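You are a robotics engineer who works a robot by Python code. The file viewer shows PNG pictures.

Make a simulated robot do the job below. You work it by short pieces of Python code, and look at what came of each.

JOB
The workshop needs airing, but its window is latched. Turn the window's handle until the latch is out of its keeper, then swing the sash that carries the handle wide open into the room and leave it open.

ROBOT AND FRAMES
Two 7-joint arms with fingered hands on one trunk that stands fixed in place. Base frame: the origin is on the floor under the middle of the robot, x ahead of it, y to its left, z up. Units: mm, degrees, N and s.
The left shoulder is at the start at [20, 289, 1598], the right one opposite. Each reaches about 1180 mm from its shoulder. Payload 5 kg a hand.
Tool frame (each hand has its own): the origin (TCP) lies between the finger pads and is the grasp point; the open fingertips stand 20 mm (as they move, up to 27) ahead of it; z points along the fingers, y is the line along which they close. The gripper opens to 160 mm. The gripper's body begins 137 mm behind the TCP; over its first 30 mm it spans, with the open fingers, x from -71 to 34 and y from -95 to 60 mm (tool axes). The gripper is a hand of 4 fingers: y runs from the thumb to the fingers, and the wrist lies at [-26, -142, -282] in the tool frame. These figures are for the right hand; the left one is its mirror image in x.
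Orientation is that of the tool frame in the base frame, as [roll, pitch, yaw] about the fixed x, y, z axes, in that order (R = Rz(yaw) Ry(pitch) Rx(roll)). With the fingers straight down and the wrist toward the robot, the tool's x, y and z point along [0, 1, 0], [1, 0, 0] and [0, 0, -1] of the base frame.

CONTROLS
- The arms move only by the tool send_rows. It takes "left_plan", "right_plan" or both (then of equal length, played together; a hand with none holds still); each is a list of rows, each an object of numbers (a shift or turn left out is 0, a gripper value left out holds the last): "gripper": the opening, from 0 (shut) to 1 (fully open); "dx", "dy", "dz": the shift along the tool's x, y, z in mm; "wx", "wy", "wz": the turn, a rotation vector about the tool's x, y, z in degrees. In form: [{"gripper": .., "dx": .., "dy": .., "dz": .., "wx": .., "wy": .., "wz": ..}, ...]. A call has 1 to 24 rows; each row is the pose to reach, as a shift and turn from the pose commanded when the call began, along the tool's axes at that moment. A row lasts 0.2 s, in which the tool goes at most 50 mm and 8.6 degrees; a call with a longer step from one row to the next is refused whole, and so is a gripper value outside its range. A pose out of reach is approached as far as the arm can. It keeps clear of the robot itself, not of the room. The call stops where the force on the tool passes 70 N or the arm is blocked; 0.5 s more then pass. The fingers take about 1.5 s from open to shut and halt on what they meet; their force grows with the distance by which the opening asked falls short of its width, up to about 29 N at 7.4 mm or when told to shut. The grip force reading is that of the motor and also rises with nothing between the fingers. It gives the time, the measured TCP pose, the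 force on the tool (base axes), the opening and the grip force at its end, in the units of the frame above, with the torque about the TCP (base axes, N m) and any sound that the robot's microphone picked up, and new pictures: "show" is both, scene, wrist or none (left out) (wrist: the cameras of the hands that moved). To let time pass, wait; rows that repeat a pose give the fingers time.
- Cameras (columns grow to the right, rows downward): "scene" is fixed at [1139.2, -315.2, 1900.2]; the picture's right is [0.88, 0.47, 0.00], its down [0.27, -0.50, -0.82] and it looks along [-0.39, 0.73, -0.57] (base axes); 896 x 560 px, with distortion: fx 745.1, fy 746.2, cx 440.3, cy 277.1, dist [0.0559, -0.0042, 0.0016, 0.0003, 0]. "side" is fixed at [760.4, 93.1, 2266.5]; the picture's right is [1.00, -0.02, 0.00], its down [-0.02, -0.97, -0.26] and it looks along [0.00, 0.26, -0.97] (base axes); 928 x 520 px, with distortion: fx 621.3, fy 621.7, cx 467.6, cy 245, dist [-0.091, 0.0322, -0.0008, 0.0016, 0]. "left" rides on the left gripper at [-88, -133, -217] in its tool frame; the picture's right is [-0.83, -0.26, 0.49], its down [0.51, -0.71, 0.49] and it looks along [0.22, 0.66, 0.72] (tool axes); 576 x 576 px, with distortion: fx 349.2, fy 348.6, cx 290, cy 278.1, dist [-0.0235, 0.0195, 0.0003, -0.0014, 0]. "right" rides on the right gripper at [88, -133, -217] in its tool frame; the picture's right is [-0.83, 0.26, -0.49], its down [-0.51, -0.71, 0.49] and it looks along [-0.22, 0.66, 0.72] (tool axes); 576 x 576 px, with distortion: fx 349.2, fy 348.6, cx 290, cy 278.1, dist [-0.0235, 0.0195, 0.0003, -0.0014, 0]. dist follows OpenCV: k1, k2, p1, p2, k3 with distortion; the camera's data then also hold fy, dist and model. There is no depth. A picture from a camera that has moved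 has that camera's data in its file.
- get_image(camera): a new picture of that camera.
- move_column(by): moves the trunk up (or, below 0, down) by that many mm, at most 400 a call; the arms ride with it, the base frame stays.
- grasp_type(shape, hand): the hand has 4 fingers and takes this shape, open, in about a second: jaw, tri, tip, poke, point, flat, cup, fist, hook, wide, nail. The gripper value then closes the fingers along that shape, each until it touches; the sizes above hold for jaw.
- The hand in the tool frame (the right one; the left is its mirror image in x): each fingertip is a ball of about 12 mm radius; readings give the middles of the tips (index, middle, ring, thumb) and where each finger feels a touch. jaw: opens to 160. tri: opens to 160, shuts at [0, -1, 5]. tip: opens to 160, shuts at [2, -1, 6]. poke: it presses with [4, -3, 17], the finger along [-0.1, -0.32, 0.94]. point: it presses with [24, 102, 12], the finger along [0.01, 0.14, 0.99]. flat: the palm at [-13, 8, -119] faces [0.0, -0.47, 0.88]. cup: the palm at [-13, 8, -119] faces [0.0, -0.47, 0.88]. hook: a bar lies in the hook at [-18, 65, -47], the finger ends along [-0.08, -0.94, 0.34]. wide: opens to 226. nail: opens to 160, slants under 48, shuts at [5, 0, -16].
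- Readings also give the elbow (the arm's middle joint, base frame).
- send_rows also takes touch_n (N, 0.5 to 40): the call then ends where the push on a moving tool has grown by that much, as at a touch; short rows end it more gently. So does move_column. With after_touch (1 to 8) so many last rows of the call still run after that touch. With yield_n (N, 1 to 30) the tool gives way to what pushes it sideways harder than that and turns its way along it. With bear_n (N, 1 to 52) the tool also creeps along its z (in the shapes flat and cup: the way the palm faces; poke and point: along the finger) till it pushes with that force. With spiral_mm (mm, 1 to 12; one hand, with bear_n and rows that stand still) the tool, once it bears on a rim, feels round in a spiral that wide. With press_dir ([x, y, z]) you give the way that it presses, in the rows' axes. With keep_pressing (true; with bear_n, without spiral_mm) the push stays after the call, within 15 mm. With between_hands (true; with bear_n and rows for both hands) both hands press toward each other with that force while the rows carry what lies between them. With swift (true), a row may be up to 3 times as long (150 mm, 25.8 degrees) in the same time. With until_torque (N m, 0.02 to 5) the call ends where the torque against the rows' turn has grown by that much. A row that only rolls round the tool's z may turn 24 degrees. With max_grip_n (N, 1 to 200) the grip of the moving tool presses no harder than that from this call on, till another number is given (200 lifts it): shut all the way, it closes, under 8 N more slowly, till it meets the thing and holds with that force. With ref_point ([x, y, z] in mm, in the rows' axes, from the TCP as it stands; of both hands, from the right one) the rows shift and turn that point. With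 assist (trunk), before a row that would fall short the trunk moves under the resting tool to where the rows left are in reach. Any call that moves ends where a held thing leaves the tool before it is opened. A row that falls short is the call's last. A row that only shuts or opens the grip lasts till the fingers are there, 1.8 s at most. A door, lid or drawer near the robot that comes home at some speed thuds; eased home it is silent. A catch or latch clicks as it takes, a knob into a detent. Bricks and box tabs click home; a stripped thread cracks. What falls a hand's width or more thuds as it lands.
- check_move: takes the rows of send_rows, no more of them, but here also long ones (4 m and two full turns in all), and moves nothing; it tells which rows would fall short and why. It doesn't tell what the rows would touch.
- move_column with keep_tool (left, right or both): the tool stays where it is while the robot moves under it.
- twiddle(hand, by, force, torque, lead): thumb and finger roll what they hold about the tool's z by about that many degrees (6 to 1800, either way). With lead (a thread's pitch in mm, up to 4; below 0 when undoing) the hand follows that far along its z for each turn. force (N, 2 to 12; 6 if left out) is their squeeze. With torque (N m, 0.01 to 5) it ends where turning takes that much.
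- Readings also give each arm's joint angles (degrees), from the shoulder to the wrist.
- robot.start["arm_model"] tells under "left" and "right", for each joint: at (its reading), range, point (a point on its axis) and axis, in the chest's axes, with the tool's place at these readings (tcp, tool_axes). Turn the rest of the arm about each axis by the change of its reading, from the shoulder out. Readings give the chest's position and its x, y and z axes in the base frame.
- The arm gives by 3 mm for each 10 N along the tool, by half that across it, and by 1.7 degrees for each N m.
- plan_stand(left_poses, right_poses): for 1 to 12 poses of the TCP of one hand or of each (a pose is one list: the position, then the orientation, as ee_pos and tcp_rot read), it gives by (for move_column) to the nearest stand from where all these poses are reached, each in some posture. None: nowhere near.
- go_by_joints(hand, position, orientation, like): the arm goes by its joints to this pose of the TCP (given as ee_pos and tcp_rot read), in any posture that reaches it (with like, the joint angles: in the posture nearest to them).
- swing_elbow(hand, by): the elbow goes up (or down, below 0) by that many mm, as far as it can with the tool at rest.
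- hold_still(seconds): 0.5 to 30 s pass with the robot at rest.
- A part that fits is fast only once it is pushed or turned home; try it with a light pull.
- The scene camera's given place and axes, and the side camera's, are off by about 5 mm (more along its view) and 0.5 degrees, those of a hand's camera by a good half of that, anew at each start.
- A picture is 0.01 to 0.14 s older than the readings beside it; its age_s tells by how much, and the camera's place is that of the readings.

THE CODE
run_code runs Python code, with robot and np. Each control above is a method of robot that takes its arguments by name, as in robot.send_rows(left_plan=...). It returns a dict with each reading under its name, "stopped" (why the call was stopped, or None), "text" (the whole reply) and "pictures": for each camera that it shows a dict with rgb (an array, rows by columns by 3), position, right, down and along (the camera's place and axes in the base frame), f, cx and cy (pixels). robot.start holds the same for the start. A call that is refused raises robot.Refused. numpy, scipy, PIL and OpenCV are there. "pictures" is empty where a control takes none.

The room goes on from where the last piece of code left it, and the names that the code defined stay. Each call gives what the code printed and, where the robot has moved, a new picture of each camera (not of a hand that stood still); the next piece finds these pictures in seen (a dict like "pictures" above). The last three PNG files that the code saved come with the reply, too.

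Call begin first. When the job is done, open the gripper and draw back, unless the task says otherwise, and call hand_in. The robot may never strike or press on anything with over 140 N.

Request:
begin()

```text
The code runs in /workdir/runs/start0.
clock: 0.0
left_ee_pos: [476.1, 503.8, 1509.6]
left_tcp_rot: [180.0, 0.0, 89.9]
left_contact_force: [0.7, 0.2, -1.0]
left_wrist_torque: [0.03, 0.0, 0.03]
left_gripper_width: 159.7
left_finger_force: 0.0
left_shape: jaw
left_fingertips: [[-10.6, 91.6, 5.3], [19.8, 91.3, 5.9], [48.2, 92.8, 0.6], [-0.2, -93.3, 2.4]]
left_joint angles: [162.0, -14.4, -53.3, 129.2, -104.0, 50.1, 81.4]
left_elbow: [176.5, 204.0, 2012.2]
right_ee_pos: [837.8, -69.8, 1438.2]
right_tcp_rot: [-179.8, 0.0, 90.0]
right_contact_force: [-0.8, -0.7, -0.1]
right_wrist_torque: [0.0, 0.01, 0.01]
right_gripper_width: 159.8
right_finger_force: 0.1
right_shape: jaw
right_fingertips: [[11.6, 90.9, 5.4], [-19.1, 92.0, 6.4], [-48.2, 93.5, 0.0], [-0.2, -92.3, 2.8]]
right_joint angles: [128.4, 11.1, 44.2, 80.5, 101.1, 45.4, -115.6]
right_elbow: [379.3, -351.6, 1856.3]
trunk travel left (down, up): [-600.0, 90.0]
chest position: [12.3, 0.7, 1596.9]
chest axes: [[1.0, -0.0002, -0.0072], [0.0002, 1.0, -0.0013], [0.0072, 0.0013, 1.0]]
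at 0 s; pictures: scene, right, left, side
```

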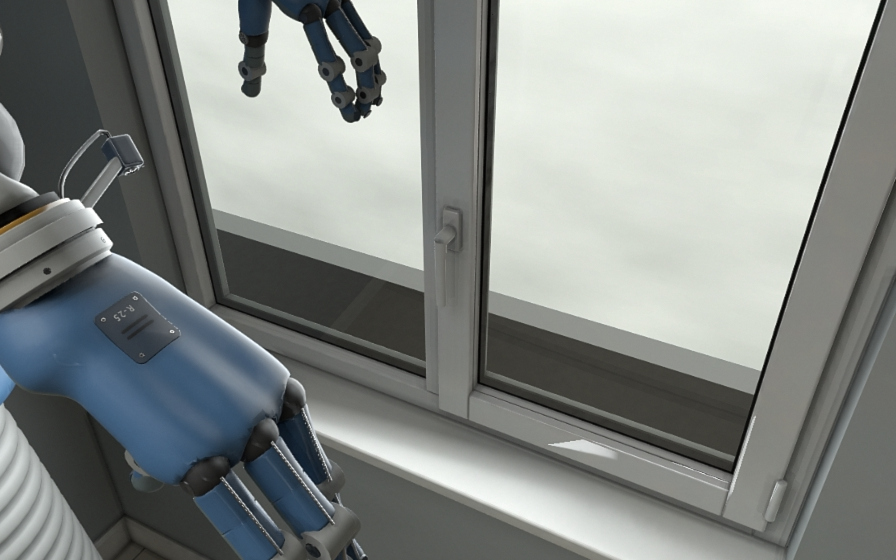

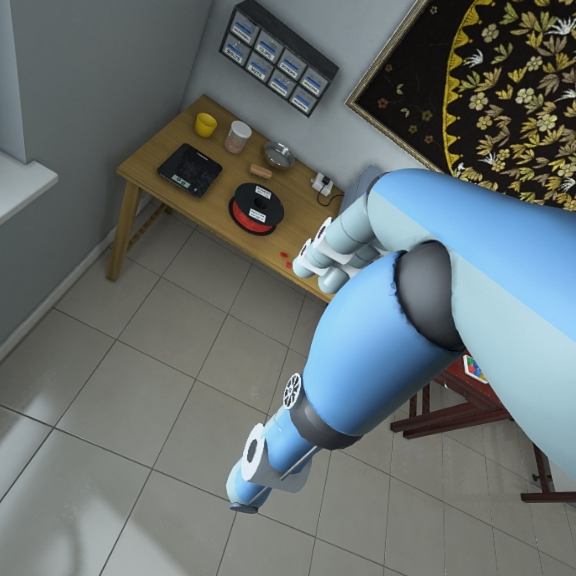

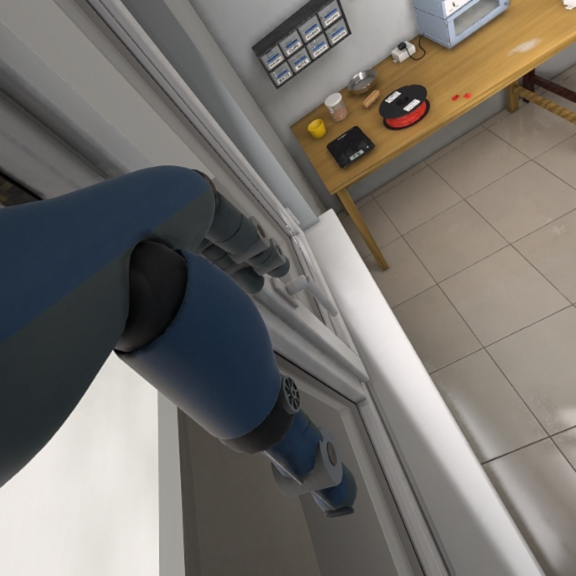

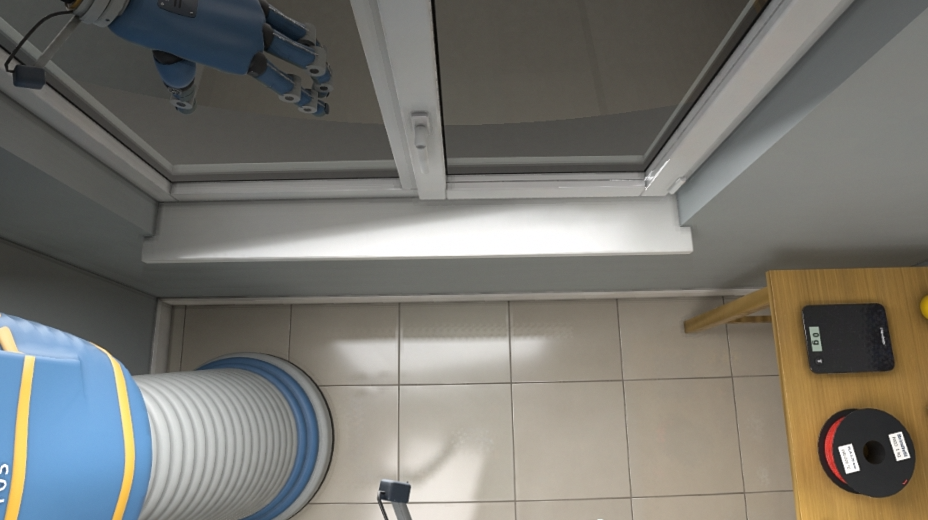

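```python
import cv2, json
from PIL import Image
from scipy.spatial.transform import Rotation as Rot
S=robot.start
print(S.keys())
print({k:{kk:vv for kk,vv in v.items() if kk!='rgb'} for k,v in S['pictures'].items()})
print(S['arm_model'])
def crop(p,x0,y0,x1,y1,s,name):
    im=Image.fromarray(p['rgb']).crop((x0,y0,x1,y1)).resize((int((x1-x0)*s),int((y1-y0)*s)),Image.BICUBIC); im.save(name)
P=S['pictures']
crop(P['scene'],400,180,520,330,6,'a.png')
crop(P['side'],380,90,480,210,7,'b.png')
crop(P['left'],240,190,380,360,6,'c.png')
```

```text
dict_keys(['stopped', 'text', 'clock', 'left_ee_pos', 'left_tcp_rot', 'left_contact_force', 'left_wrist_torque', 'left_gripper_width', 'left_finger_force', 'left_shape', 'left_fingertips', 'left_joint angles', 'left_elbow', 'right_ee_pos', 'right_tcp_rot', 'right_contact_force', 'right_wrist_torque', 'right_gripper_width', 'right_finger_force', 'right_shape', 'right_fingertips', 'right_joint angles', 'right_elbow', 'trunk travel left (down, up)', 'chest position', 'chest axes', 'pictures', 'arm_model'])
{'scene': {'position': array([1139.2, -315.2, 1900.2]), 'right': array([0.8815, 0.4722, 0.    ]), 'down': array([ 0.2682, -0.5008, -0.823 ]), 'along': array([-0.3886,  0.7254, -0.5681]), 'f': 745.1, 'cx': 440.3, 'cy': 277.1, 'fy': 746.2, 'dist': array([ 0.0559, -0.0042,  0.0016,  0.0003,  0.    ]), 'model': 'radial', 'age_s': 0.089}, 'right': {'position': array([ 704.3,   18.5, 1655. ]), 'right': array([ 0.2585, -0.8346,  0.4865]), 'down': array([-0.7112, -0.5053, -0.4888]), 'along': array([ 0.6538, -0.2197, -0.7241]), 'f': 349.2, 'cx': 290.0, 'cy': 278.1, 'fy': 348.6, 'dist': array([-0.0235,  0.0195,  0.0003, -0.0014,  0.    ]), 'model': 'radial', 'age_s': 0.03}, 'left': {'position': array([ 343.7,  416.1, 1728.9]), 'right': array([-0.2599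, -0.8353, -0.4845]), 'down': array([-0.7088,  0.5058, -0.4918]), 'along': array([ 0.6558,  0.2157, -0.7234]), 'f': 349.2, 'cx': 290.0, 'cy': 278.1, 'fy': 348.6, 'dist': array([-0.0235,  0.0195,  0.0003, -0.0014,  0.    ]), 'model': 'radial', 'age_s': 0.036}, 'side': {'position': array([ 760.4,   93.1, 2266.5]), 'right': array([ 0.9998, -0.0178,  0.    ]), 'down': array([-0.0172, -0.9658, -0.2588]), 'along': array([ 0.0046,  0.2588, -0.9659]), 'f': 621.3, 'cx': 467.6, 'cy': 245.0, 'fy': 621.7, 'dist': array([-0.091 ,  0.0322, -0.0008,  0.0016,  0.    ]), 'model': 'radial', 'age_s': 0.076}}
{'left': {'at': [161.98, -14.42, -53.28, 129.22, -104.03, 50.14, 81.39], 'range': [[-66.0, 170.0], [-23.0, 147.0], [-147.0, 147.0], [2.0, 144.0], [-164.0, 164.0], [-115.0, 115.0], [-172.0, 172.0]], 'point': [[8.5, 206.2, 1.3], [8.5, 287.0, 1.4], [47.8, 253.4, 125.2], [161.3, 202.0, 414.4], [223.0, 312.7, 363.4], [308.1, 525.9, 201.9], [341.8, 525.9, 158.4]], 'axis': [[0.0, -1.0, -0.0013], [-0.9531, -0.0004, 0.3025], [-0.293, 0.2501, -0.9228], [-0.719, 0.5786, 0.3851], [-0.303, -0.7596, 0.5754], [-0.7811, -0.1479, -0.6066], [-0.6133, -0.0008, 0.7899]], 'slides': [False, False, False, False, False, False, False], 'tcp': [454.6, 499.8, -78.0], 'tool_axes': [[0.0009, 1.0, 0.0017], [0.9999, -0.0009, 0.0145], [0.0145, 0.0017, -0.9999]]}, 'right': {'at': [128.45, 11.1, 44.18, 80.49, 101.09, 45.44, -115.6], 'range': [[-66.0, 170.0], [-23.0, 147.0], [-147.0, 147.0], [2.0, 144.0], [-164.0, 164.0], [-115.0, 115.0], [-172.0, 172.0]], 'point': [[8.5, -210.3, 0.7], [8.5, -291.1, 0.6], [111.0, -317.1, 83.2], [369.4, -353.8, 259.5], [481.2, -279.4, 235.0], [670.2, -98.9, 132.4], [703.8, -98.8, 88.9]], 'axis': [[0.0, -1.0, -0.0013], [0.6274, 0.001, -0.7787], [0.7641, -0.1932, 0.6155], [-0.3298, 0.703,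 0.6301], [0.673, 0.6431, -0.3653], [-0.7131, 0.4332, -0.5512], [0.612, 0.0013, -0.7908]], 'slides': [False, False, False, False, False, False, False], 'tcp': [816.2, -72.0, -147.6], 'tool_axes': [[0.0001, 1.0, 0.0018], [0.9999, -0.0002, 0.0129], [0.0129, 0.0018, -0.9999]]}}
at 0 s; pictures: a.png, b.png, c.png
```

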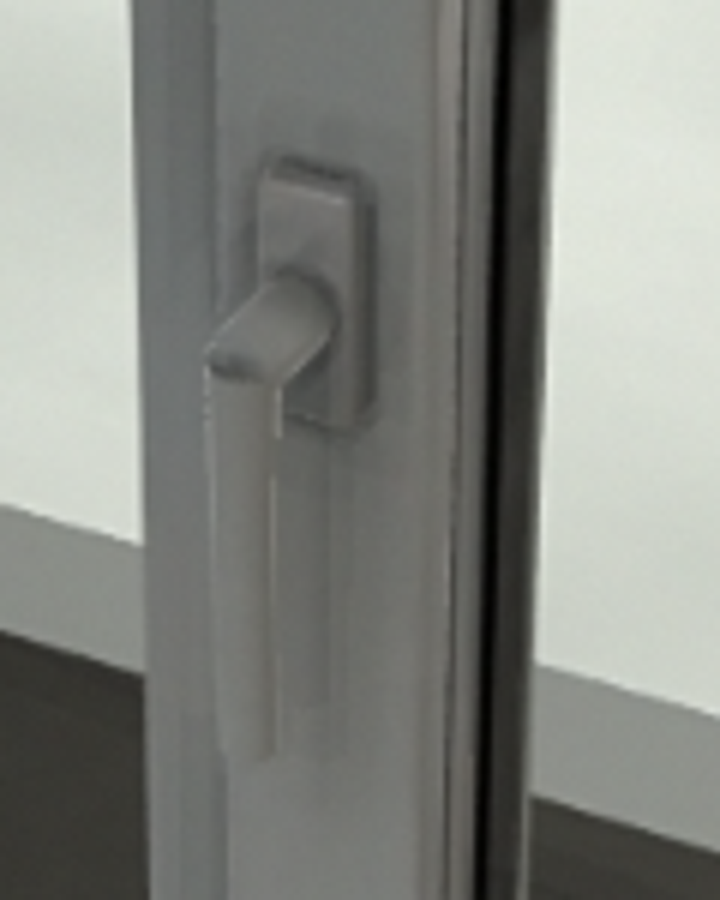

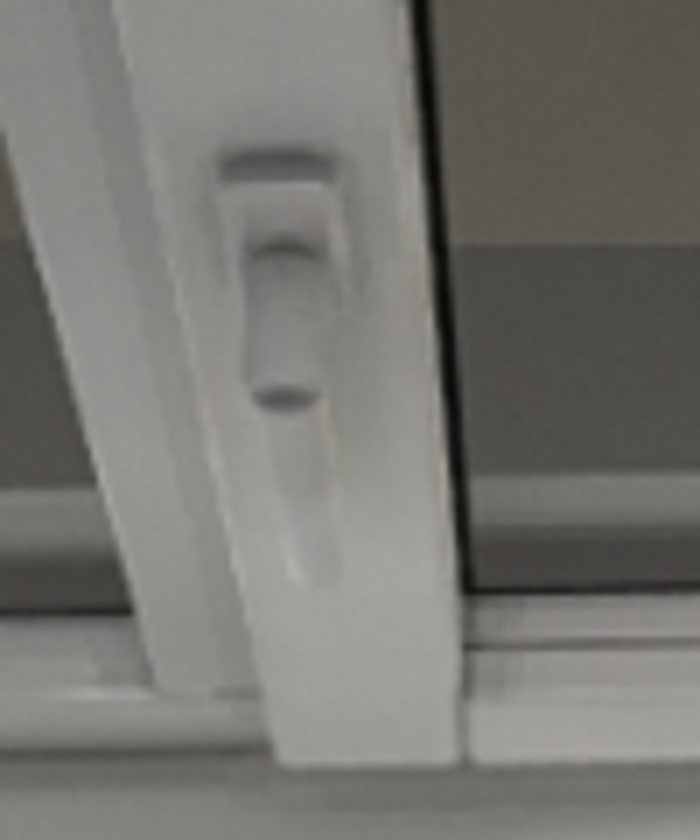

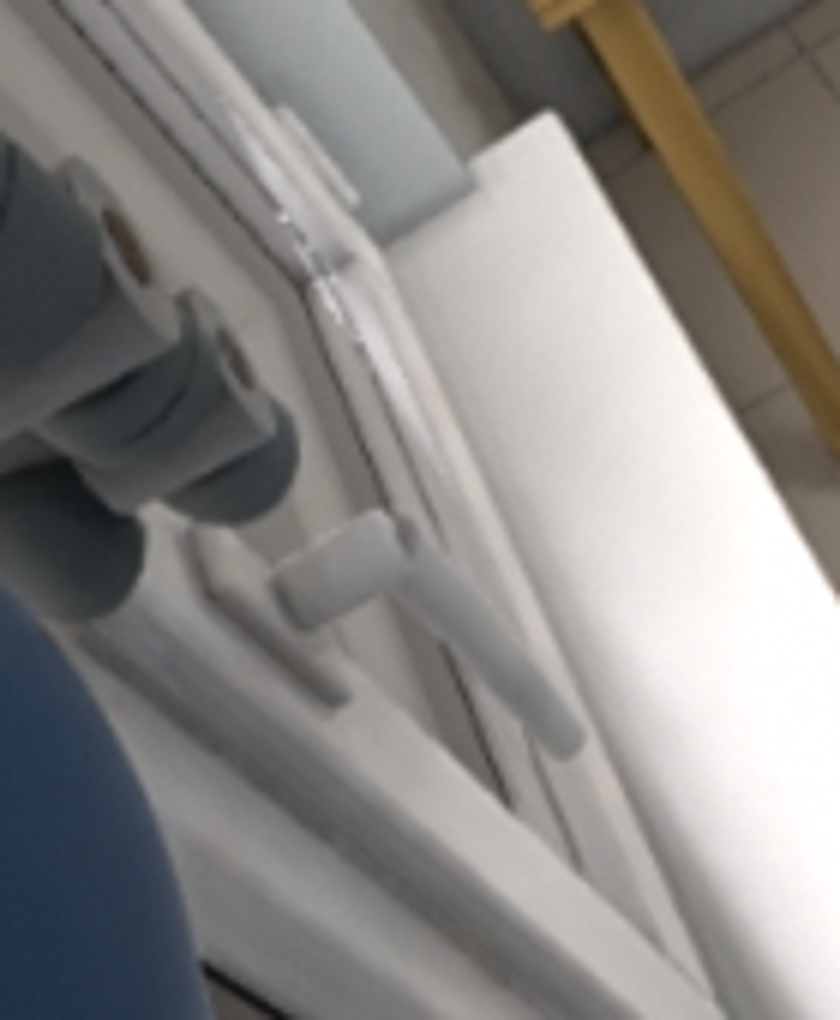

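```python
def K(p): return np.array([[p['f'],0,p['cx']],[0,p.get('fy',p['f']),p['cy']],[0,0,1]])
def Rc(p): return np.array([p['right'],p['down'],p['along']])
def ray(p,u,v):
    xy=cv2.undistortPoints(np.array([[[u,v]]],float),K(p),np.array(p['dist'],float))[0,0]
    d=Rc(p).T@np.array([xy[0],xy[1],1]); return np.array(p['position'],float),d/np.linalg.norm(d)
def proj(p,X):
    X=np.atleast_2d(np.array(X,float)); Xc=(X-p['position'])@Rc(p).T
    return cv2.projectPoints(Xc,np.zeros(3),np.zeros(3),K(p),np.array(p['dist'],float))[0][:,0]
def tri(obs):
    A=np.zeros((3,3));b=np.zeros(3);rs=[]
    for p,u,v in obs:
        o,d=ray(p,u,v);M=np.eye(3)-np.outer(d,d);A+=M;b+=M@o;rs.append((o,M))
    X=np.linalg.solve(A,b); return X.round(1),[round(float(np.linalg.norm(M@(X-o))),1) for o,M in rs]
def onpl(p,u,v,ax,val):
    o,d=ray(p,u,v); return (o+d*(val-o[ax])/d[ax]).round(1)
sc=lambda x,y:(P['scene'],400+x/6-.5,180+y/6-.5)
sd=lambda x,y:(P['side'],380+x/7-.5,90+y/7-.5)
lf=lambda x,y:(P['left'],240+x/6-.5,190+y/6-.5)
print('lever top',tri([sc(240,365),sd(285,398),lf(403,535)]))
print('lever bottom',tri([sc(250,755),sd(315,580),lf(568,745)]))
print('neck base',tri([sc(300,305),sd(283,280),lf(290,600)]))
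print('plate top',tri([sc(305,190),sd(275,185)]))
print('sash bottom left',tri([(P['scene'],439,409),sd(278,765)]))
print('stile bottom right',tri([(P['scene'],468,418),sd(460,765)]))
crop(P['scene'],700,400,860,560,6,'a.png')
crop(P['side'],620,130,720,270,7,'b.png')
```

```text
lever top (array([ 692.8,  513.9, 1319.7]), [2.9, 4.0, 2.4])
lever bottom (array([ 692.4,  519.1, 1195.6]), [2.7, 4.0, 2.5])
neck base (array([ 692.4,  546.8, 1319.5]), [3.0, 3.5, 3.0])
plate top (array([ 688. ,  560.8, 1341.4]), [0.8, 0.8])
sash bottom left (array([658.3, 572.8, 903.1]), [2.2, 2.2])
stile bottom right (array([719.6, 569. , 912.2]), [3.0, 3.0])
at 0 s; pictures: a.png, b.png
```

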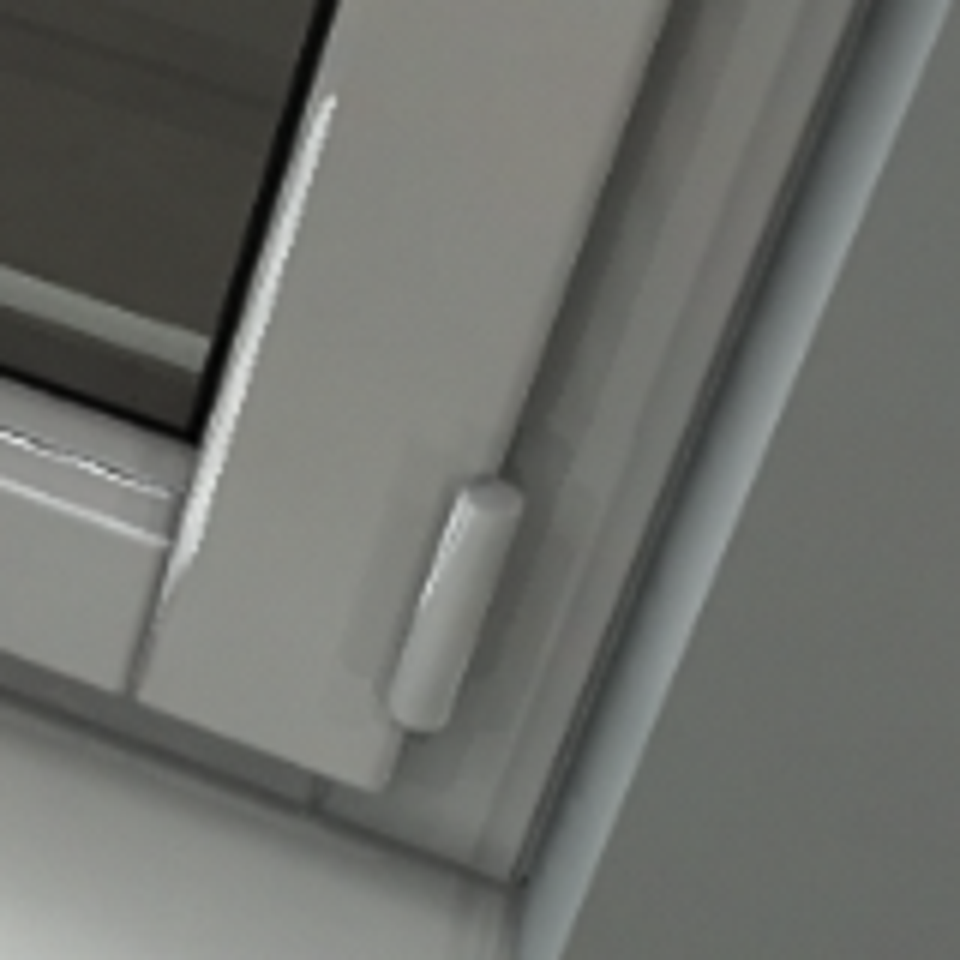

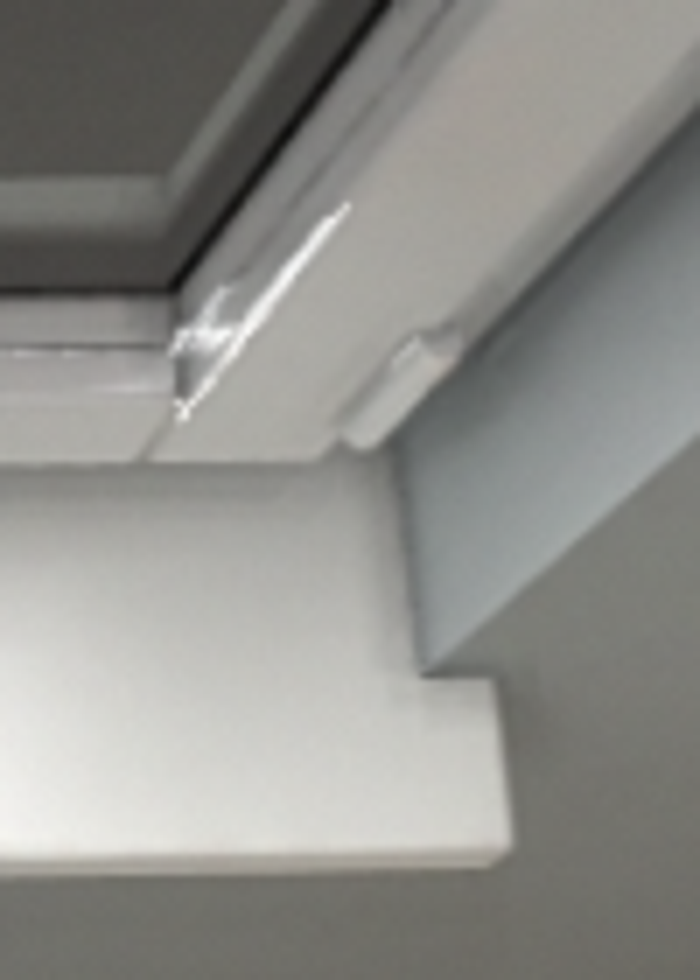

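```python
sc2=lambda x,y:(P['scene'],700+x/6-.5,400+y/6-.5)
sd2=lambda x,y:(P['side'],620+x/7-.5,130+y/7-.5)
print('hinge top',tri([sc2(492,495),sd2(435,345),lf(283,112)]))
print('hinge bot',tri([sc2(417,718),sd2(355,440),lf(350,200)]))
print('sash corner',tri([sc2(380,790),sd2(320,460)]))
print('stile inner corner',tri([sc2(135,698),sd2(145,460)]))
print('reveal corner',tri([sd2(422,676),lf(475,185)]))
print('sill corner',tri([sd2(510,850),lf(553,115)]))
for nm,(u,v) in dict(sillL=(142,260),revL=(157,235),frameL=(160,200)).items(): print(nm,onpl(P['side'],u,v,2,880))
print('table corner',onpl(P['side'],767,270,2,750))
```

```text
hinge top (array([1224.1,  553.2, 1046.5]), [2.6, 4.6, 2.9])
hinge bot (array([1225.5,  552.5,  967.4]), [3.0, 4.7, 2.3])
sash corner (array([1226.4,  564.9,  921.3]), [1.3, 1.3])
stile inner corner (array([1167.7,  566.1,  919.2]), [0.5, 0.5])
reveal corner (array([1258.3,  494.1,  900.7]), [1.4, 1.4])
sill corner (array([1284.8,  436.2,  890.9]), [2.0, 2.0])
sillL [ -1.  441.4 880. ]
revL [ 29. 502. 880.]
frameL [ 26.3 589.8 880. ]
table corner [1528.2  419.7  750. ]
at 0 s; pictures: none, as the robot has not moved
```

```python
last=S
def Rof(rpy): return Rot.from_euler('xyz',rpy,degrees=True).as_matrix()
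def rpy(R): return Rot.from_matrix(R).as_euler('xyz',degrees=True)
def RV(v): return Rot.from_rotvec(np.array(v,float),degrees=True).as_matrix()
def pose(h): return np.array(last[h+'_ee_pos'],float),Rof(last[h+'_tcp_rot'])
def row(p0,R0,p,R,g=None):
    d=R0.T@(np.array(p)-p0); w=Rot.from_matrix(R0.T@R).as_rotvec(degrees=True)
    r=dict(dx=float(d[0]),dy=float(d[1]),dz=float(d[2]),wx=float(w[0]),wy=float(w[1]),wz=float(w[2]))
    if g is not None: r['gripper']=float(g)
    return r
def interp(p0,R0,p,R,smm=35,sdeg=6):
    w=Rot.from_matrix(R0.T@R).as_rotvec(degrees=True)
    n=max(1,int(np.ceil(max(np.linalg.norm(p-p0)/smm,np.linalg.norm(w)/sdeg))))
    return [(p0+(p-p0)*i/n,R0@RV(w*i/n)) for i in range(1,n+1)]
def rep(r,h):
    global last; last=r
    print('stop:',r['stopped'],'| pos',r[h+'_ee_pos'],'rot',r[h+'_tcp_rot'],'F',r[h+'_contact_force'],'T',r[h+'_wrist_torque'],'w',r[h+'_gripper_width'],'gf',r[h+'_finger_force'],'\n   q',r[h+'_joint angles'],'elbow',r[h+'_elbow'],'chest',r['chest position'])
    for l in r['text'].split('\n'):
        if not l.startswith(('left_','right_','chest','clock','trunk')) or 'touch' in l: print('   >',l)
def moveto(h,p,R=None,g=None,smm=35,sdeg=6,**kw):
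    p0,R0=pose(h); p=np.array(p,float); R=R0 if R is None else R
    L=interp(p0,R0,p,R,smm,sdeg)
    for i in range(0,len(L),24):
        c=L[i:i+24]
        r=robot.send_rows(**{h+'_plan':[row(p0,R0,a,b,g) for a,b in c]},**kw); rep(r,h)
        if r['stopped']: break
        p0,R0=c[-1]
    return r
AM=S['arm_model']
def fk(h,q,chest):
    m=AM[h]; R=np.eye(3); t=np.zeros(3); pts=[]
    for i in range(7):
        a=np.array(m['axis'][i]);a=a/np.linalg.norm(a);pt=np.array(m['point'][i])
        pts.append(R@pt+t)
        Ri=RV(a*(q[i]-m['at'][i])); t=R@(pt-Ri@pt)+t; R=R@Ri
    C=np.array(S['chest axes']).T
    return C@(R@np.array(m['tcp'])+t)+chest, C@R@np.array(m['tool_axes']).T, [C@x+chest for x in pts]
print(fk('left',S['left_joint angles'],np.array(S['chest position'])))
H=np.array([1225.,553.,0]); A=np.array([691.,516.,1319.])
def Rgrip(t):
    c,s=np.cos(np.radians(t)),np.sin(np.radians(t)); return np.array([[0,s,c],[1,0,0],[0,c,-s]]).T
def hp(phi,th,t,rad=85,back=0):
    R=Rgrip(t); p=A+np.array([0,0,-rad])-back*R[:,2]
    Q=RV([0,-phi,0]); p=A+Q@(p-A); R=Q@R
    Q=RV([0,0,th]); p=H+Q@(p-H); return p,Q@R
for t in (0,15,25):
  for thm in (15,20,25,30):
    ps=[hp(0,0,t,back=80),hp(0,0,t),hp(45,0,t),hp(90,0,t),hp(90,thm,t),hp(90,thm,t,back=40)]
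    try: print(t,thm,robot.plan_stand(left_poses=[list(map(float,p))+list(map(float,rpy(R))) for p,R in ps])['text'][:200])
    except Exception as e: print(t,thm,e)
print('red table',onpl(P['right'],470,370,2,750),onpl(P['right'],395,430,2,0),onpl(P['right'],525,497,2,0))
```

```text
(array([ 466.62854446,  500.76929028, 1515.29084678]), array([[-4.30440495e-05,  9.99997578e-01,  8.23190610e-03],
       [ 1.00000247e+00,  7.11936530e-05,  7.14144467e-04],
       [ 7.01971702e-04,  8.23322065e-03, -9.99999204e-01]]), [array([  20.8506 ,  206.89999, 1597.87074]), array([  20.86748176,  287.70012   , 1597.86569999]), array([  61.01260258,  254.29856403, 1721.45153593]), array([ 176.48072845,  203.36706263, 2009.96310598]), array([ 237.83608954,  314.0075959 , 1958.41659253]), array([ 321.85698724,  527.00895969, 1796.08512446]), array([ 355.28455564,  526.99772129, 1752.37358662])])
solution.py:74: UserWarning: Gimbal lock detected. Setting third angle to zero since it is not possible to uniquely determine all angles.
0 15 by: None
0 20 by: None
0 25 by: None
0 30 by: None
15 15 by: -400.0
15 20 by: None
15 25 by: None
15 30 by: None
25 15 by: -400.0
25 20 by: -400.0
25 25 by: None
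25 30 by: None
red table [ 1606.8 -1167.2   750. ] [ 1584.1 -1433.3     0. ] [ 1598.4 -2586.1     0. ]
at 0 s; pictures: scene, side
```

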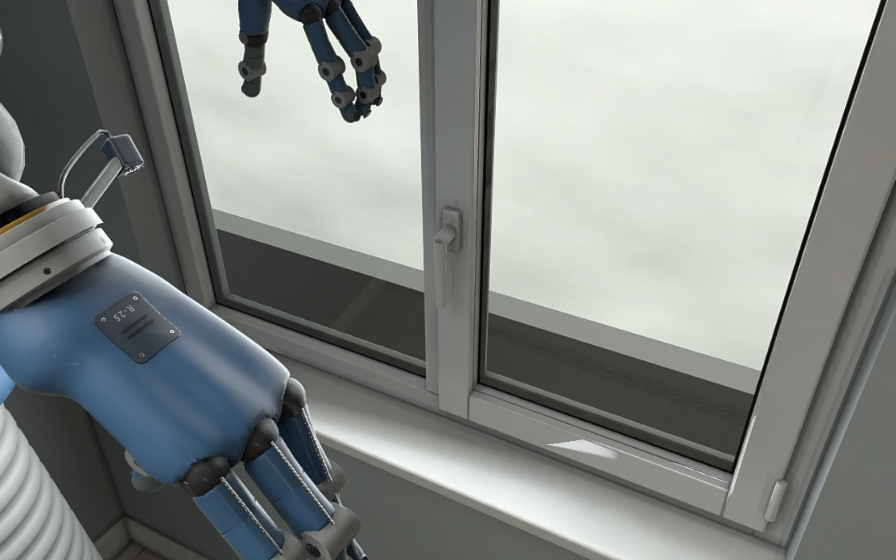

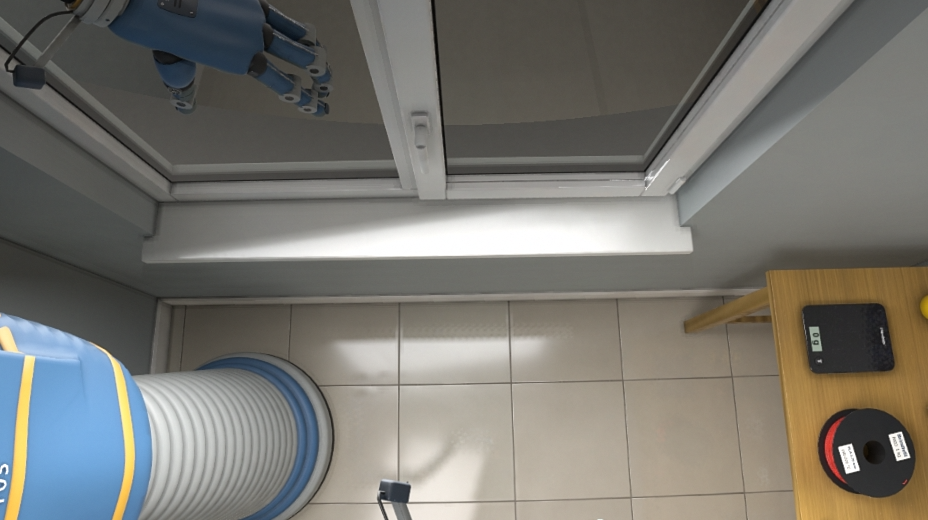

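```python
import warnings; warnings.filterwarnings('ignore')
from scipy.optimize import least_squares
def ik(h,p,R,chest,q0,wreg=0.02):
    lo,hi=np.array(AM[h]['range']).T
    def f(q):
        a,b,_=fk(h,q,chest); return np.r_[a-p,3*Rot.from_matrix(b.T@R).as_rotvec(degrees=True),wreg*(q-q0)]
    s=least_squares(f,np.clip(q0,lo+3,hi-3),bounds=(lo+2,hi-2)); return s.x,np.linalg.norm(s.fun[:6])
rng=np.random.default_rng(0)
ch=np.array([12.3,0.7,1217.])
lo,hi=np.array(AM['left']['range']).T
for nm,(p,R) in dict(pre=hp(0,0,25,back=80),turn=hp(90,0,25),pull=hp(90,20,25)).items():
    print(nm,p.round())
    out=[]
    for k in range(14):
        q,e=ik('left',p,R,ch,rng.uniform(lo,hi) if k else np.array(S['left_joint angles']))
        if e<2: print('  ',k,q.round(),fk('left',q,ch)[2][3].round())
r=moveto('right',[560,-400,1438])
```

```text
pre [ 691.  443. 1268.]
   0 [161. -21.  -6. 107. -75. -35.  44.] [ 188.  131. 1603.]
   3 [ 119.   41.   78.  107. -136. -113.   23.] [ 338.  555. 1389.]
   5 [ 153.   19.   30.  107. -106.  -79.   43.] [ 242.  417. 1586.]
   6 [ 119.   41.   78.  107.   44.  113. -157.] [ 338.  555. 1389.]
   7 [ 138.   34.   53.  107.   59.   99. -146.] [ 293.  515. 1492.]
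   8 [ 152.   20.   31.  107.   73.   81. -137.] [ 245.  424. 1582.]
   9 [ -43.  145. -125.  107. -122. -101.   33.] [ 298.  521. 1483.]
   10 [161. -21.  -6. 107. -75. -35.  43.] [ 188.  131. 1603.]
turn [ 776.  516. 1319.]
   0 [133.  -9.  -6.  99.  59. 102. -28.] [ 369.  221. 1492.]
   1 [ 130.  -21.  -19.   99. -110.  -90.  158.] [ 365.  138. 1463.]
   2 [133.   5.   6.  99.  44. 113. -38.] [ 372.  320. 1495.]
   3 [  70.   43.  113.   99.  -56.  104. -115.] [ 353.  570. 1111.]
   4 [  85.   45.   92.   99.  136. -113.   73.] [ 358.  582. 1188.]
   6 [130. -21. -19.  99.  70.  90. -22.] [ 365.  138. 1463.]
   7 [133.   5.   6.  99.  44. 113. -38.] [ 372.  320. 1495.]
   8 [  72.   44.  109.   99.  -54.  106. -114.] [ 354.  573. 1122.]
   9 [ 133.    5.    6.   99. -136. -113.  142.] [ 372.  320. 1495.]
   11 [ 49.  30. 145.  99. 105. -83.  56.] [342. 492. 980.]
   12 [ 131.  -19.  -17.   99. -112.  -92.  157.] [ 366.  151. 1470.]
   13 [  85.   45.   92.   99.  -44.  113. -107.] [ 358.  582. 1188.]
pull [ 816.  365. 1319.]
   0 [ 118.  -21.   -6.   62. -103. -110.  118.] [ 408.  131. 1382.]
   1 [  75.   12.  114.   62.  -72.  113. -125.] [ 453.  351. 1114.]
   7 [  75.   12.  114.   62.  108. -113.   55.] [ 452.  351. 1114.]
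   8 [ 63.   3. 141.  62.  83. -98.  54.] [ 432.  292. 1040.]
   11 [  75.   12.  114.   62.  108. -113.   55.] [ 452.  351. 1114.]
   12 [  70.   10.  123.   62.  100. -108.   54.] [ 447.  336. 1086.]
stop: None | pos [555.0, -403.6, 1437.7] rot [-179.8, 0.0, 90.0] F [0.4, -0.2, 0.0] T [-0.04, 0.02, 0.01] w 159.9 gf 0.1 
   q [170.7, 62.5, 15.6, 130.1, 82.7, 52.2, -122.6] elbow [89.6, -682.2, 1803.9] chest [7.3, -1.0, 1597.7]
   > right joints allow a turn about the tool's z of: [310.0, -30.0]
at 4 s; pictures: scene, right, side
```

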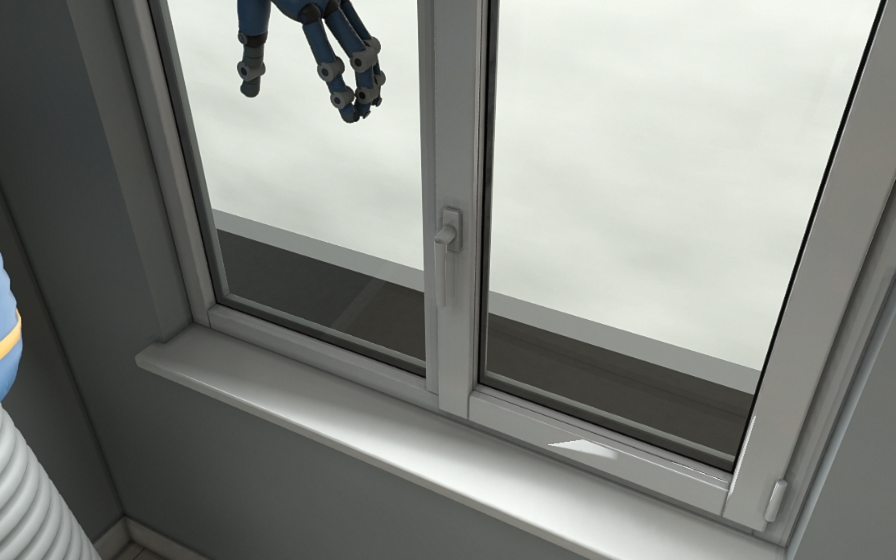

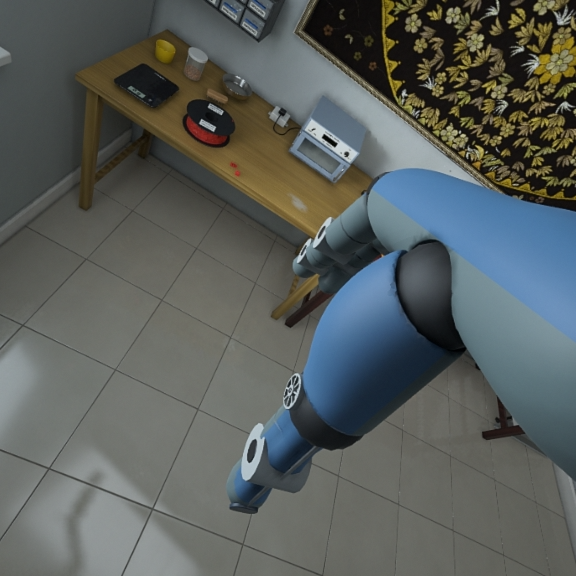

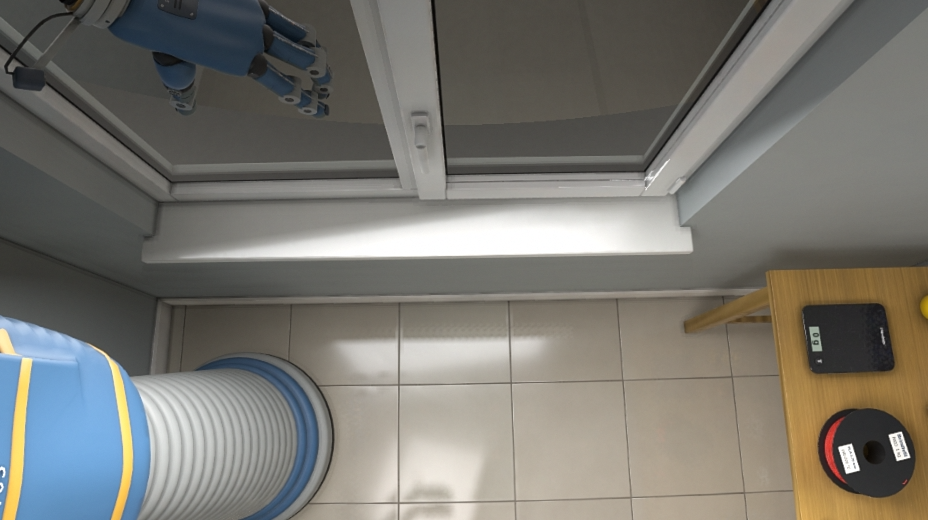

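```python
import time
# faster FK
def mk(h):
    m=AM[h]; ax=np.array(m['axis']); ax/=np.linalg.norm(ax,axis=1)[:,None]
    Ks=[np.array([[0,-a[2],a[1]],[a[2],0,-a[0]],[-a[1],a[0],0]]) for a in ax]
    return ax,Ks,[k@k for k in Ks],np.array(m['point']),np.array(m['at']),np.array(m['tcp']),np.array(m['tool_axes']).T
MM={h:mk(h) for h in ('left','right')}
def fkj(h,q,chest):
    ax,Ks,K2,pt,at,tcp,TA=MM[h]; R=np.eye(3); t=np.array(chest,float); ps=[];As=[]
    d=np.radians(q-at)
    for i in range(7):
        ps.append(R@pt[i]+t); As.append(R@ax[i])
        Ri=np.eye(3)+np.sin(d[i])*Ks[i]+(1-np.cos(d[i]))*K2[i]; t=R@(pt[i]-Ri@pt[i])+t; R=R@Ri
    p=R@tcp+t; ps=np.array(ps);As=np.array(As)
    return p,R@TA,ps,np.vstack([np.cross(As,p-ps).T,200*As.T])
def ik2(h,p,R,chest,q0,it=60):
    lo,hi=np.array(AM[h]['range']).T; q=np.array(q0,float)
    for k in range(it):
        a,b,ps,J=fkj(h,q,chest); e=np.r_[p-a,200*cv2.Rodrigues(R@b.T)[0][:,0]]
        Jp=J.T@np.linalg.inv(J@J.T+100*np.eye(6))
        g=np.exp(-(q-lo)/8)-np.exp(-(hi-q)/8)
        dq=np.degrees(Jp@e)+(np.eye(7)-Jp@J)@(g*8)*(k<it-8)
        dq*=min(1,15/(np.abs(dq).max()+1e-9)); q=np.clip(q+dq,lo,hi)
    return q,np.linalg.norm(e),ps,min((q-lo).min(),(hi-q).min())
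t0=time.time()
for h,q0 in (('left',[161,-21,-6,107,-75,-35,44]),('right',[90,-15,-80,80,0,0,0]),('right',[70,-15,-60,80,90,30,-90])):
  for t in (20,30,40):
    for cz in (1100,1200,1300):
        ch=np.array([12,0,cz]); q=np.array(q0,float); o=[]
        for a in [(0,0,t,85,80),(0,0,t),(30,0,t),(60,0,t),(90,0,t),(90,10,t),(90,20,t),(90,27,t)]:
            q,e,ps,m=ik2(h,*hp(*a),ch,q,40); o.append('%3d'%m if e<2 else 'X%d'%e)
        print(h,t,cz,o,q.round(),ps[3].round())
print(time.time()-t0)
```

```text
left 20 1100 ['  5', '  6', ' 11', ' 20', ' 13', ' 10', '  5', 'X5'] [  97.  -17.  -11.    4. -117. -106.   73.] [ 444.  151. 1159.]
left 20 1200 [' 10', ' 12', ' 19', ' 20', ' 11', '  7', '  2', 'X2'] [  92.  -18.  -18.    8. -109. -111.   81.] [ 449.  154. 1192.]
left 20 1300 [' 19', ' 21', ' 27', ' 17', ' 10', '  5', '  1', 'X11'] [  90.  -21.  -24.   20.  -98. -115.   93.] [ 444.  162. 1223.]
left 30 1100 ['  2', '  4', '  6', ' 14', ' 15', ' 12', '  7', '  4'] [ 117.  -18.    2.   44. -117. -110.   97.] [ 412.  146. 1269.]
left 30 1200 ['  6', '  9', ' 13', ' 23', ' 11', '  9', '  4', '  2'] [ 111.  -21.   -3.   46. -110. -112.  105.] [ 424.  131. 1320.]
left 30 1300 [' 13', ' 17', ' 23', ' 21', '  8', '  7', '  2', '  0'] [ 101.  -22.  -10.   41. -104. -114.  110.] [ 435.  123. 1351.]
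left 40 1100 ['  1', '  2', '  1', '  9', ' 18', ' 14', '  9', '  6'] [ 126.  -16.    8.   62. -120. -108.  110.] [ 384.  158. 1330.]
left 40 1200 ['  4', '  6', '  8', ' 18', ' 11', ' 10', '  7', '  4'] [ 119.  -19.    4.   63. -114. -111.  118.] [ 405.  141. 1381.]
left 40 1300 ['  9', ' 13', ' 18', ' 17', '  4', '  7', '  4', '  2'] [ 110.  -21.   -1.   60. -110. -113.  124.] [ 424.  129. 1416.]
right 20 1100 ['  9', 'X53', '  7', '  4', 'X89', 'X126', 'X38', 'X70'] [  99.  -14.   67.   17. -114.   68.   77.] [ 428. -106. 1136.]
right 20 1200 [' 15', '  7', '  8', '  5', 'X91', 'X53', 'X32', 'X57'] [  90.  -18.   69.    7. -121.   72.   77.] [ 453. -172. 1214.]
right 20 1300 [' 16', '  8', '  8', '  4', 'X232', 'X15', 'X39', 'X70'] [  83.  -20.   63.    2. -117.   79.   74.] [ 447. -156. 1263.]
right 30 1100 ['X16', 'X85', 'X32', '  3', 'X40', '  7', '  4', 'X32'] [  99.  -14.   65.   17. -110.   62.   70.] [ 427. -103. 1132.]
right 30 1200 ['X2', 'X138', '  4', '  4', 'X27', '  8', '  6', 'X26'] [  93.  -12.   68.   21. -113.   64.   62.] [ 433. -116. 1189.]
right 30 1300 ['  7', '  4', '  6', '  5', 'X61', '  6', 'X2', 'X34'] [  82.  -21.   67.    2. -119.   73.   67.] [ 445. -153. 1254.]
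right 40 1100 ['X41', 'X66', 'X241', '  1', 'X27', ' 10', ' 15', ' 12'] [ 100.  -11.   68.   27. -105.   54.   55.] [ 449. -178. 1169.]
right 40 1200 ['X66', 'X78', 'X53', '  2', 'X17', ' 11', ' 16', ' 13'] [  93.   -9.   68.   30. -106.   58.   49.] [ 456. -186. 1217.]
right 40 1300 ['X109', 'X212', '  1', '  2', 'X42', ' 10', ' 14', ' 10'] [  85.  -13.   69.   21. -111.   64.   49.] [ 447. -160. 1251.]
right 20 1100 ['  3', 'X58', 'X69', '  1', 'X181', 'X134', 'X32', 'X57'] [ 98. -18.  64.   8.  67. -68. -99.] [ 447. -171. 1169.]
right 20 1200 ['  0', 'X116', 'X29', '  2', 'X148', 'X54', 'X33', 'X59'] [  91.  -18.   64.    7.   65.  -73. -103.] [ 452. -169. 1218.]
right 20 1300 ['X17', 'X141', '  0', '  1', 'X155', 'X16', 'X41', 'X68'] [  84.  -19.   60.    5.   67.  -77. -107.] [ 450. -165. 1271.]
right 30 1100 ['X47', 'X98', 'X25', '  3', 'X40', '  7', '  4', 'X32'] [  99.  -14.   65.   17. -110.   62.   70.] [ 426. -103. 1132.]
right 30 1200 ['X22', 'X142', '  4', '  5', 'X27', '  8', '  6', 'X26'] [  93.  -12.   68.   21. -113.   64.   63.] [ 433. -116. 1189.]
right 30 1300 ['X63', 'X183', 'X75', 'X56', 'X101', '  4', 'X2', 'X35'] [  83.  -21.   55.    2.   74.  -73. -113.] [ 444. -149. 1261.]
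right 40 1100 ['X87', 'X78', 'X238', '  1', 'X27', ' 10', ' 15', ' 12'] [ 100.  -11.   68.   27. -105.   54.   55.] [ 449. -178. 1169.]
right 40 1200 ['X101', 'X107', 'X43', '  2', 'X17', ' 11', ' 16', ' 13'] [  93.   -9.   68.   30. -106.   58.   49.] [ 456. -186. 1217.]
right 40 1300 ['X127', 'X218', '  2', '  2', 'X42', ' 10', ' 14', ' 10'] [  85.  -13.   69.   21. -111.   64.   49.] [ 447. -160. 1251.]
3.4340193271636963
at 4 s; pictures: none, as the robot has not moved
```

```python
p0,R0=pose('left')
print(robot.check_move(left_plan=[row(p0,R0,[570,390,1540],R0),row(p0,R0,[620,390,1600],Rgrip(55)),row(p0,R0,[680,390,1690],Rgrip(25))])['text'][:600])
r=moveto('left',[570,390,1540])
```

```text
left hand would fall short: row 2, 3 (row 2: joint 1, 2 at its end (1 is at the shoulder); short by 36.0 mm and 16.0 degrees; another posture of the arm reaches the last pose; with assist the robot looks for a place from which the rows are in reach)
left fingertips at the last pose, as now bent (base frame): [[769.0, 390.0, 1680.0], [770.0, 404.0, 1706.0], [771.0, 411.0, 1735.0], [585.0, 393.0, 1690.0]]
stop: None | pos [569.2, 391.9, 1540.0] rot [180.0, -0.1, 89.9] F [0.1, 1.1, 0.7] T [0.0, 0.01, 0.02] w 159.8 gf 0.1 
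   q [164.8, -20.5, -36.1, 122.4, -107.9, 42.4, 103.5] elbow [156.0, 154.2, 2006.0] chest [8.1, -3.3, 1597.8]
   > left joints allow a turn about the tool's z of: [190.0, -20.0]
at 7 s; pictures: scene, left, side
```

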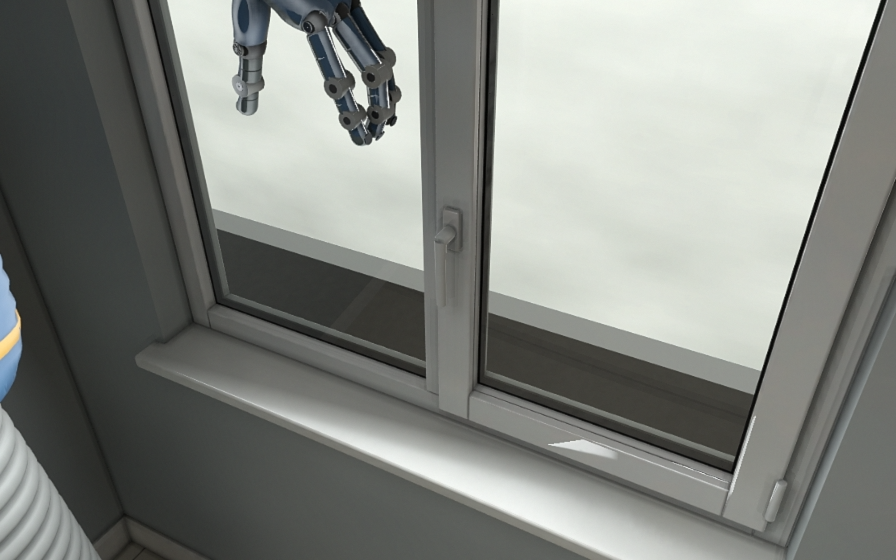

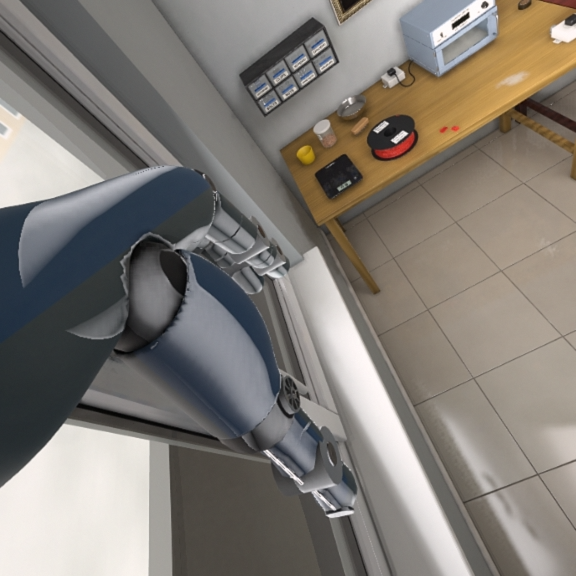

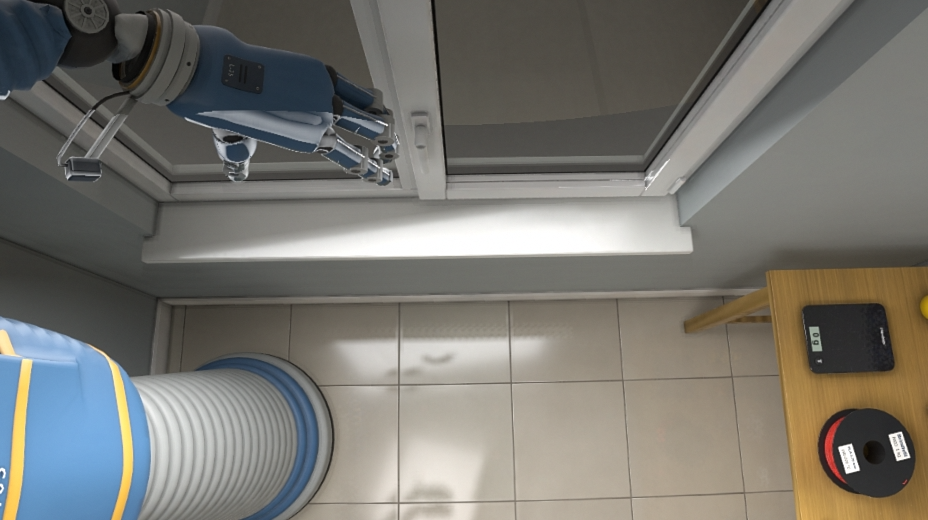

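```python
p0,R0=pose('left')
tp=np.array([690,400,1520.])
L=interp(p0,R0,tp,Rgrip(25))
txt=robot.check_move(left_plan=[row(p0,R0,a,b) for a,b in L])['text']; print(txt[:600])
q=np.array(last['left_joint angles'])
for a,b in L:
    q,e,ps,m=ik2('left',a,b,np.array([12,0,1598]),q,30); print(q.round(),round(e),ps[3].round(),round(m))
```

```text
left hand would fall short: row 6, 7, 8, 9, 10, 11 (row 6: joint 2, 5 at its end (1 is at the shoulder); short by 9.0 mm and 5.0 degrees; another posture of the arm reaches the last pose; with assist the robot looks for a place from which the rows are in reach)
left fingertips at the last pose, as now bent (base frame): [[780.0, 398.0, 1509.0], [781.0, 412.0, 1536.0], [782.0, 419.0, 1565.0], [596.0, 401.0, 1520.0]]
[ 167.  -17.  -27.  121. -117.   30.  110.] 0 [ 143.  173. 2016.] 3
[ 168.  -17.  -23.  121. -125.   23.  117.] 0 [ 139.  170. 2016.] 2
[ 168.  -18.  -20.  120. -135.   18.  126.] 0 [ 142.  159. 2012.] 2
[ 166.  -21.  -18.  120. -144.   14.  135.] 0 [ 150.  136. 2002.] 2
[ 164.  -23.  -17.  119. -152.   12.  144.] 9 [ 162.  121. 1991.] 0
[ 162.  -23.  -18.  118. -159.   10.  152.] 33 [ 180.  122. 1985.] 0
[ 159.  -23.  -19.  117. -164.    9.  158.] 63 [ 200.  122. 1976.] 0
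[ 155.  -23.  -22.  116. -164.    9.  162.] 104 [ 226.  124. 1963.] 0
[ 150.  -23.  -25.  116. -164.    9.  166.] 157 [ 255.  125. 1946.] 0
[ 144.  -23.  -29.  116. -164.   10.  172.] 225 [ 288.  128. 1922.] 0
[ 139.  -23.  -33.  117. -164.   13.  172.] 300 [ 318.  129. 1895.] 0
at 7 s; pictures: scene, side
```

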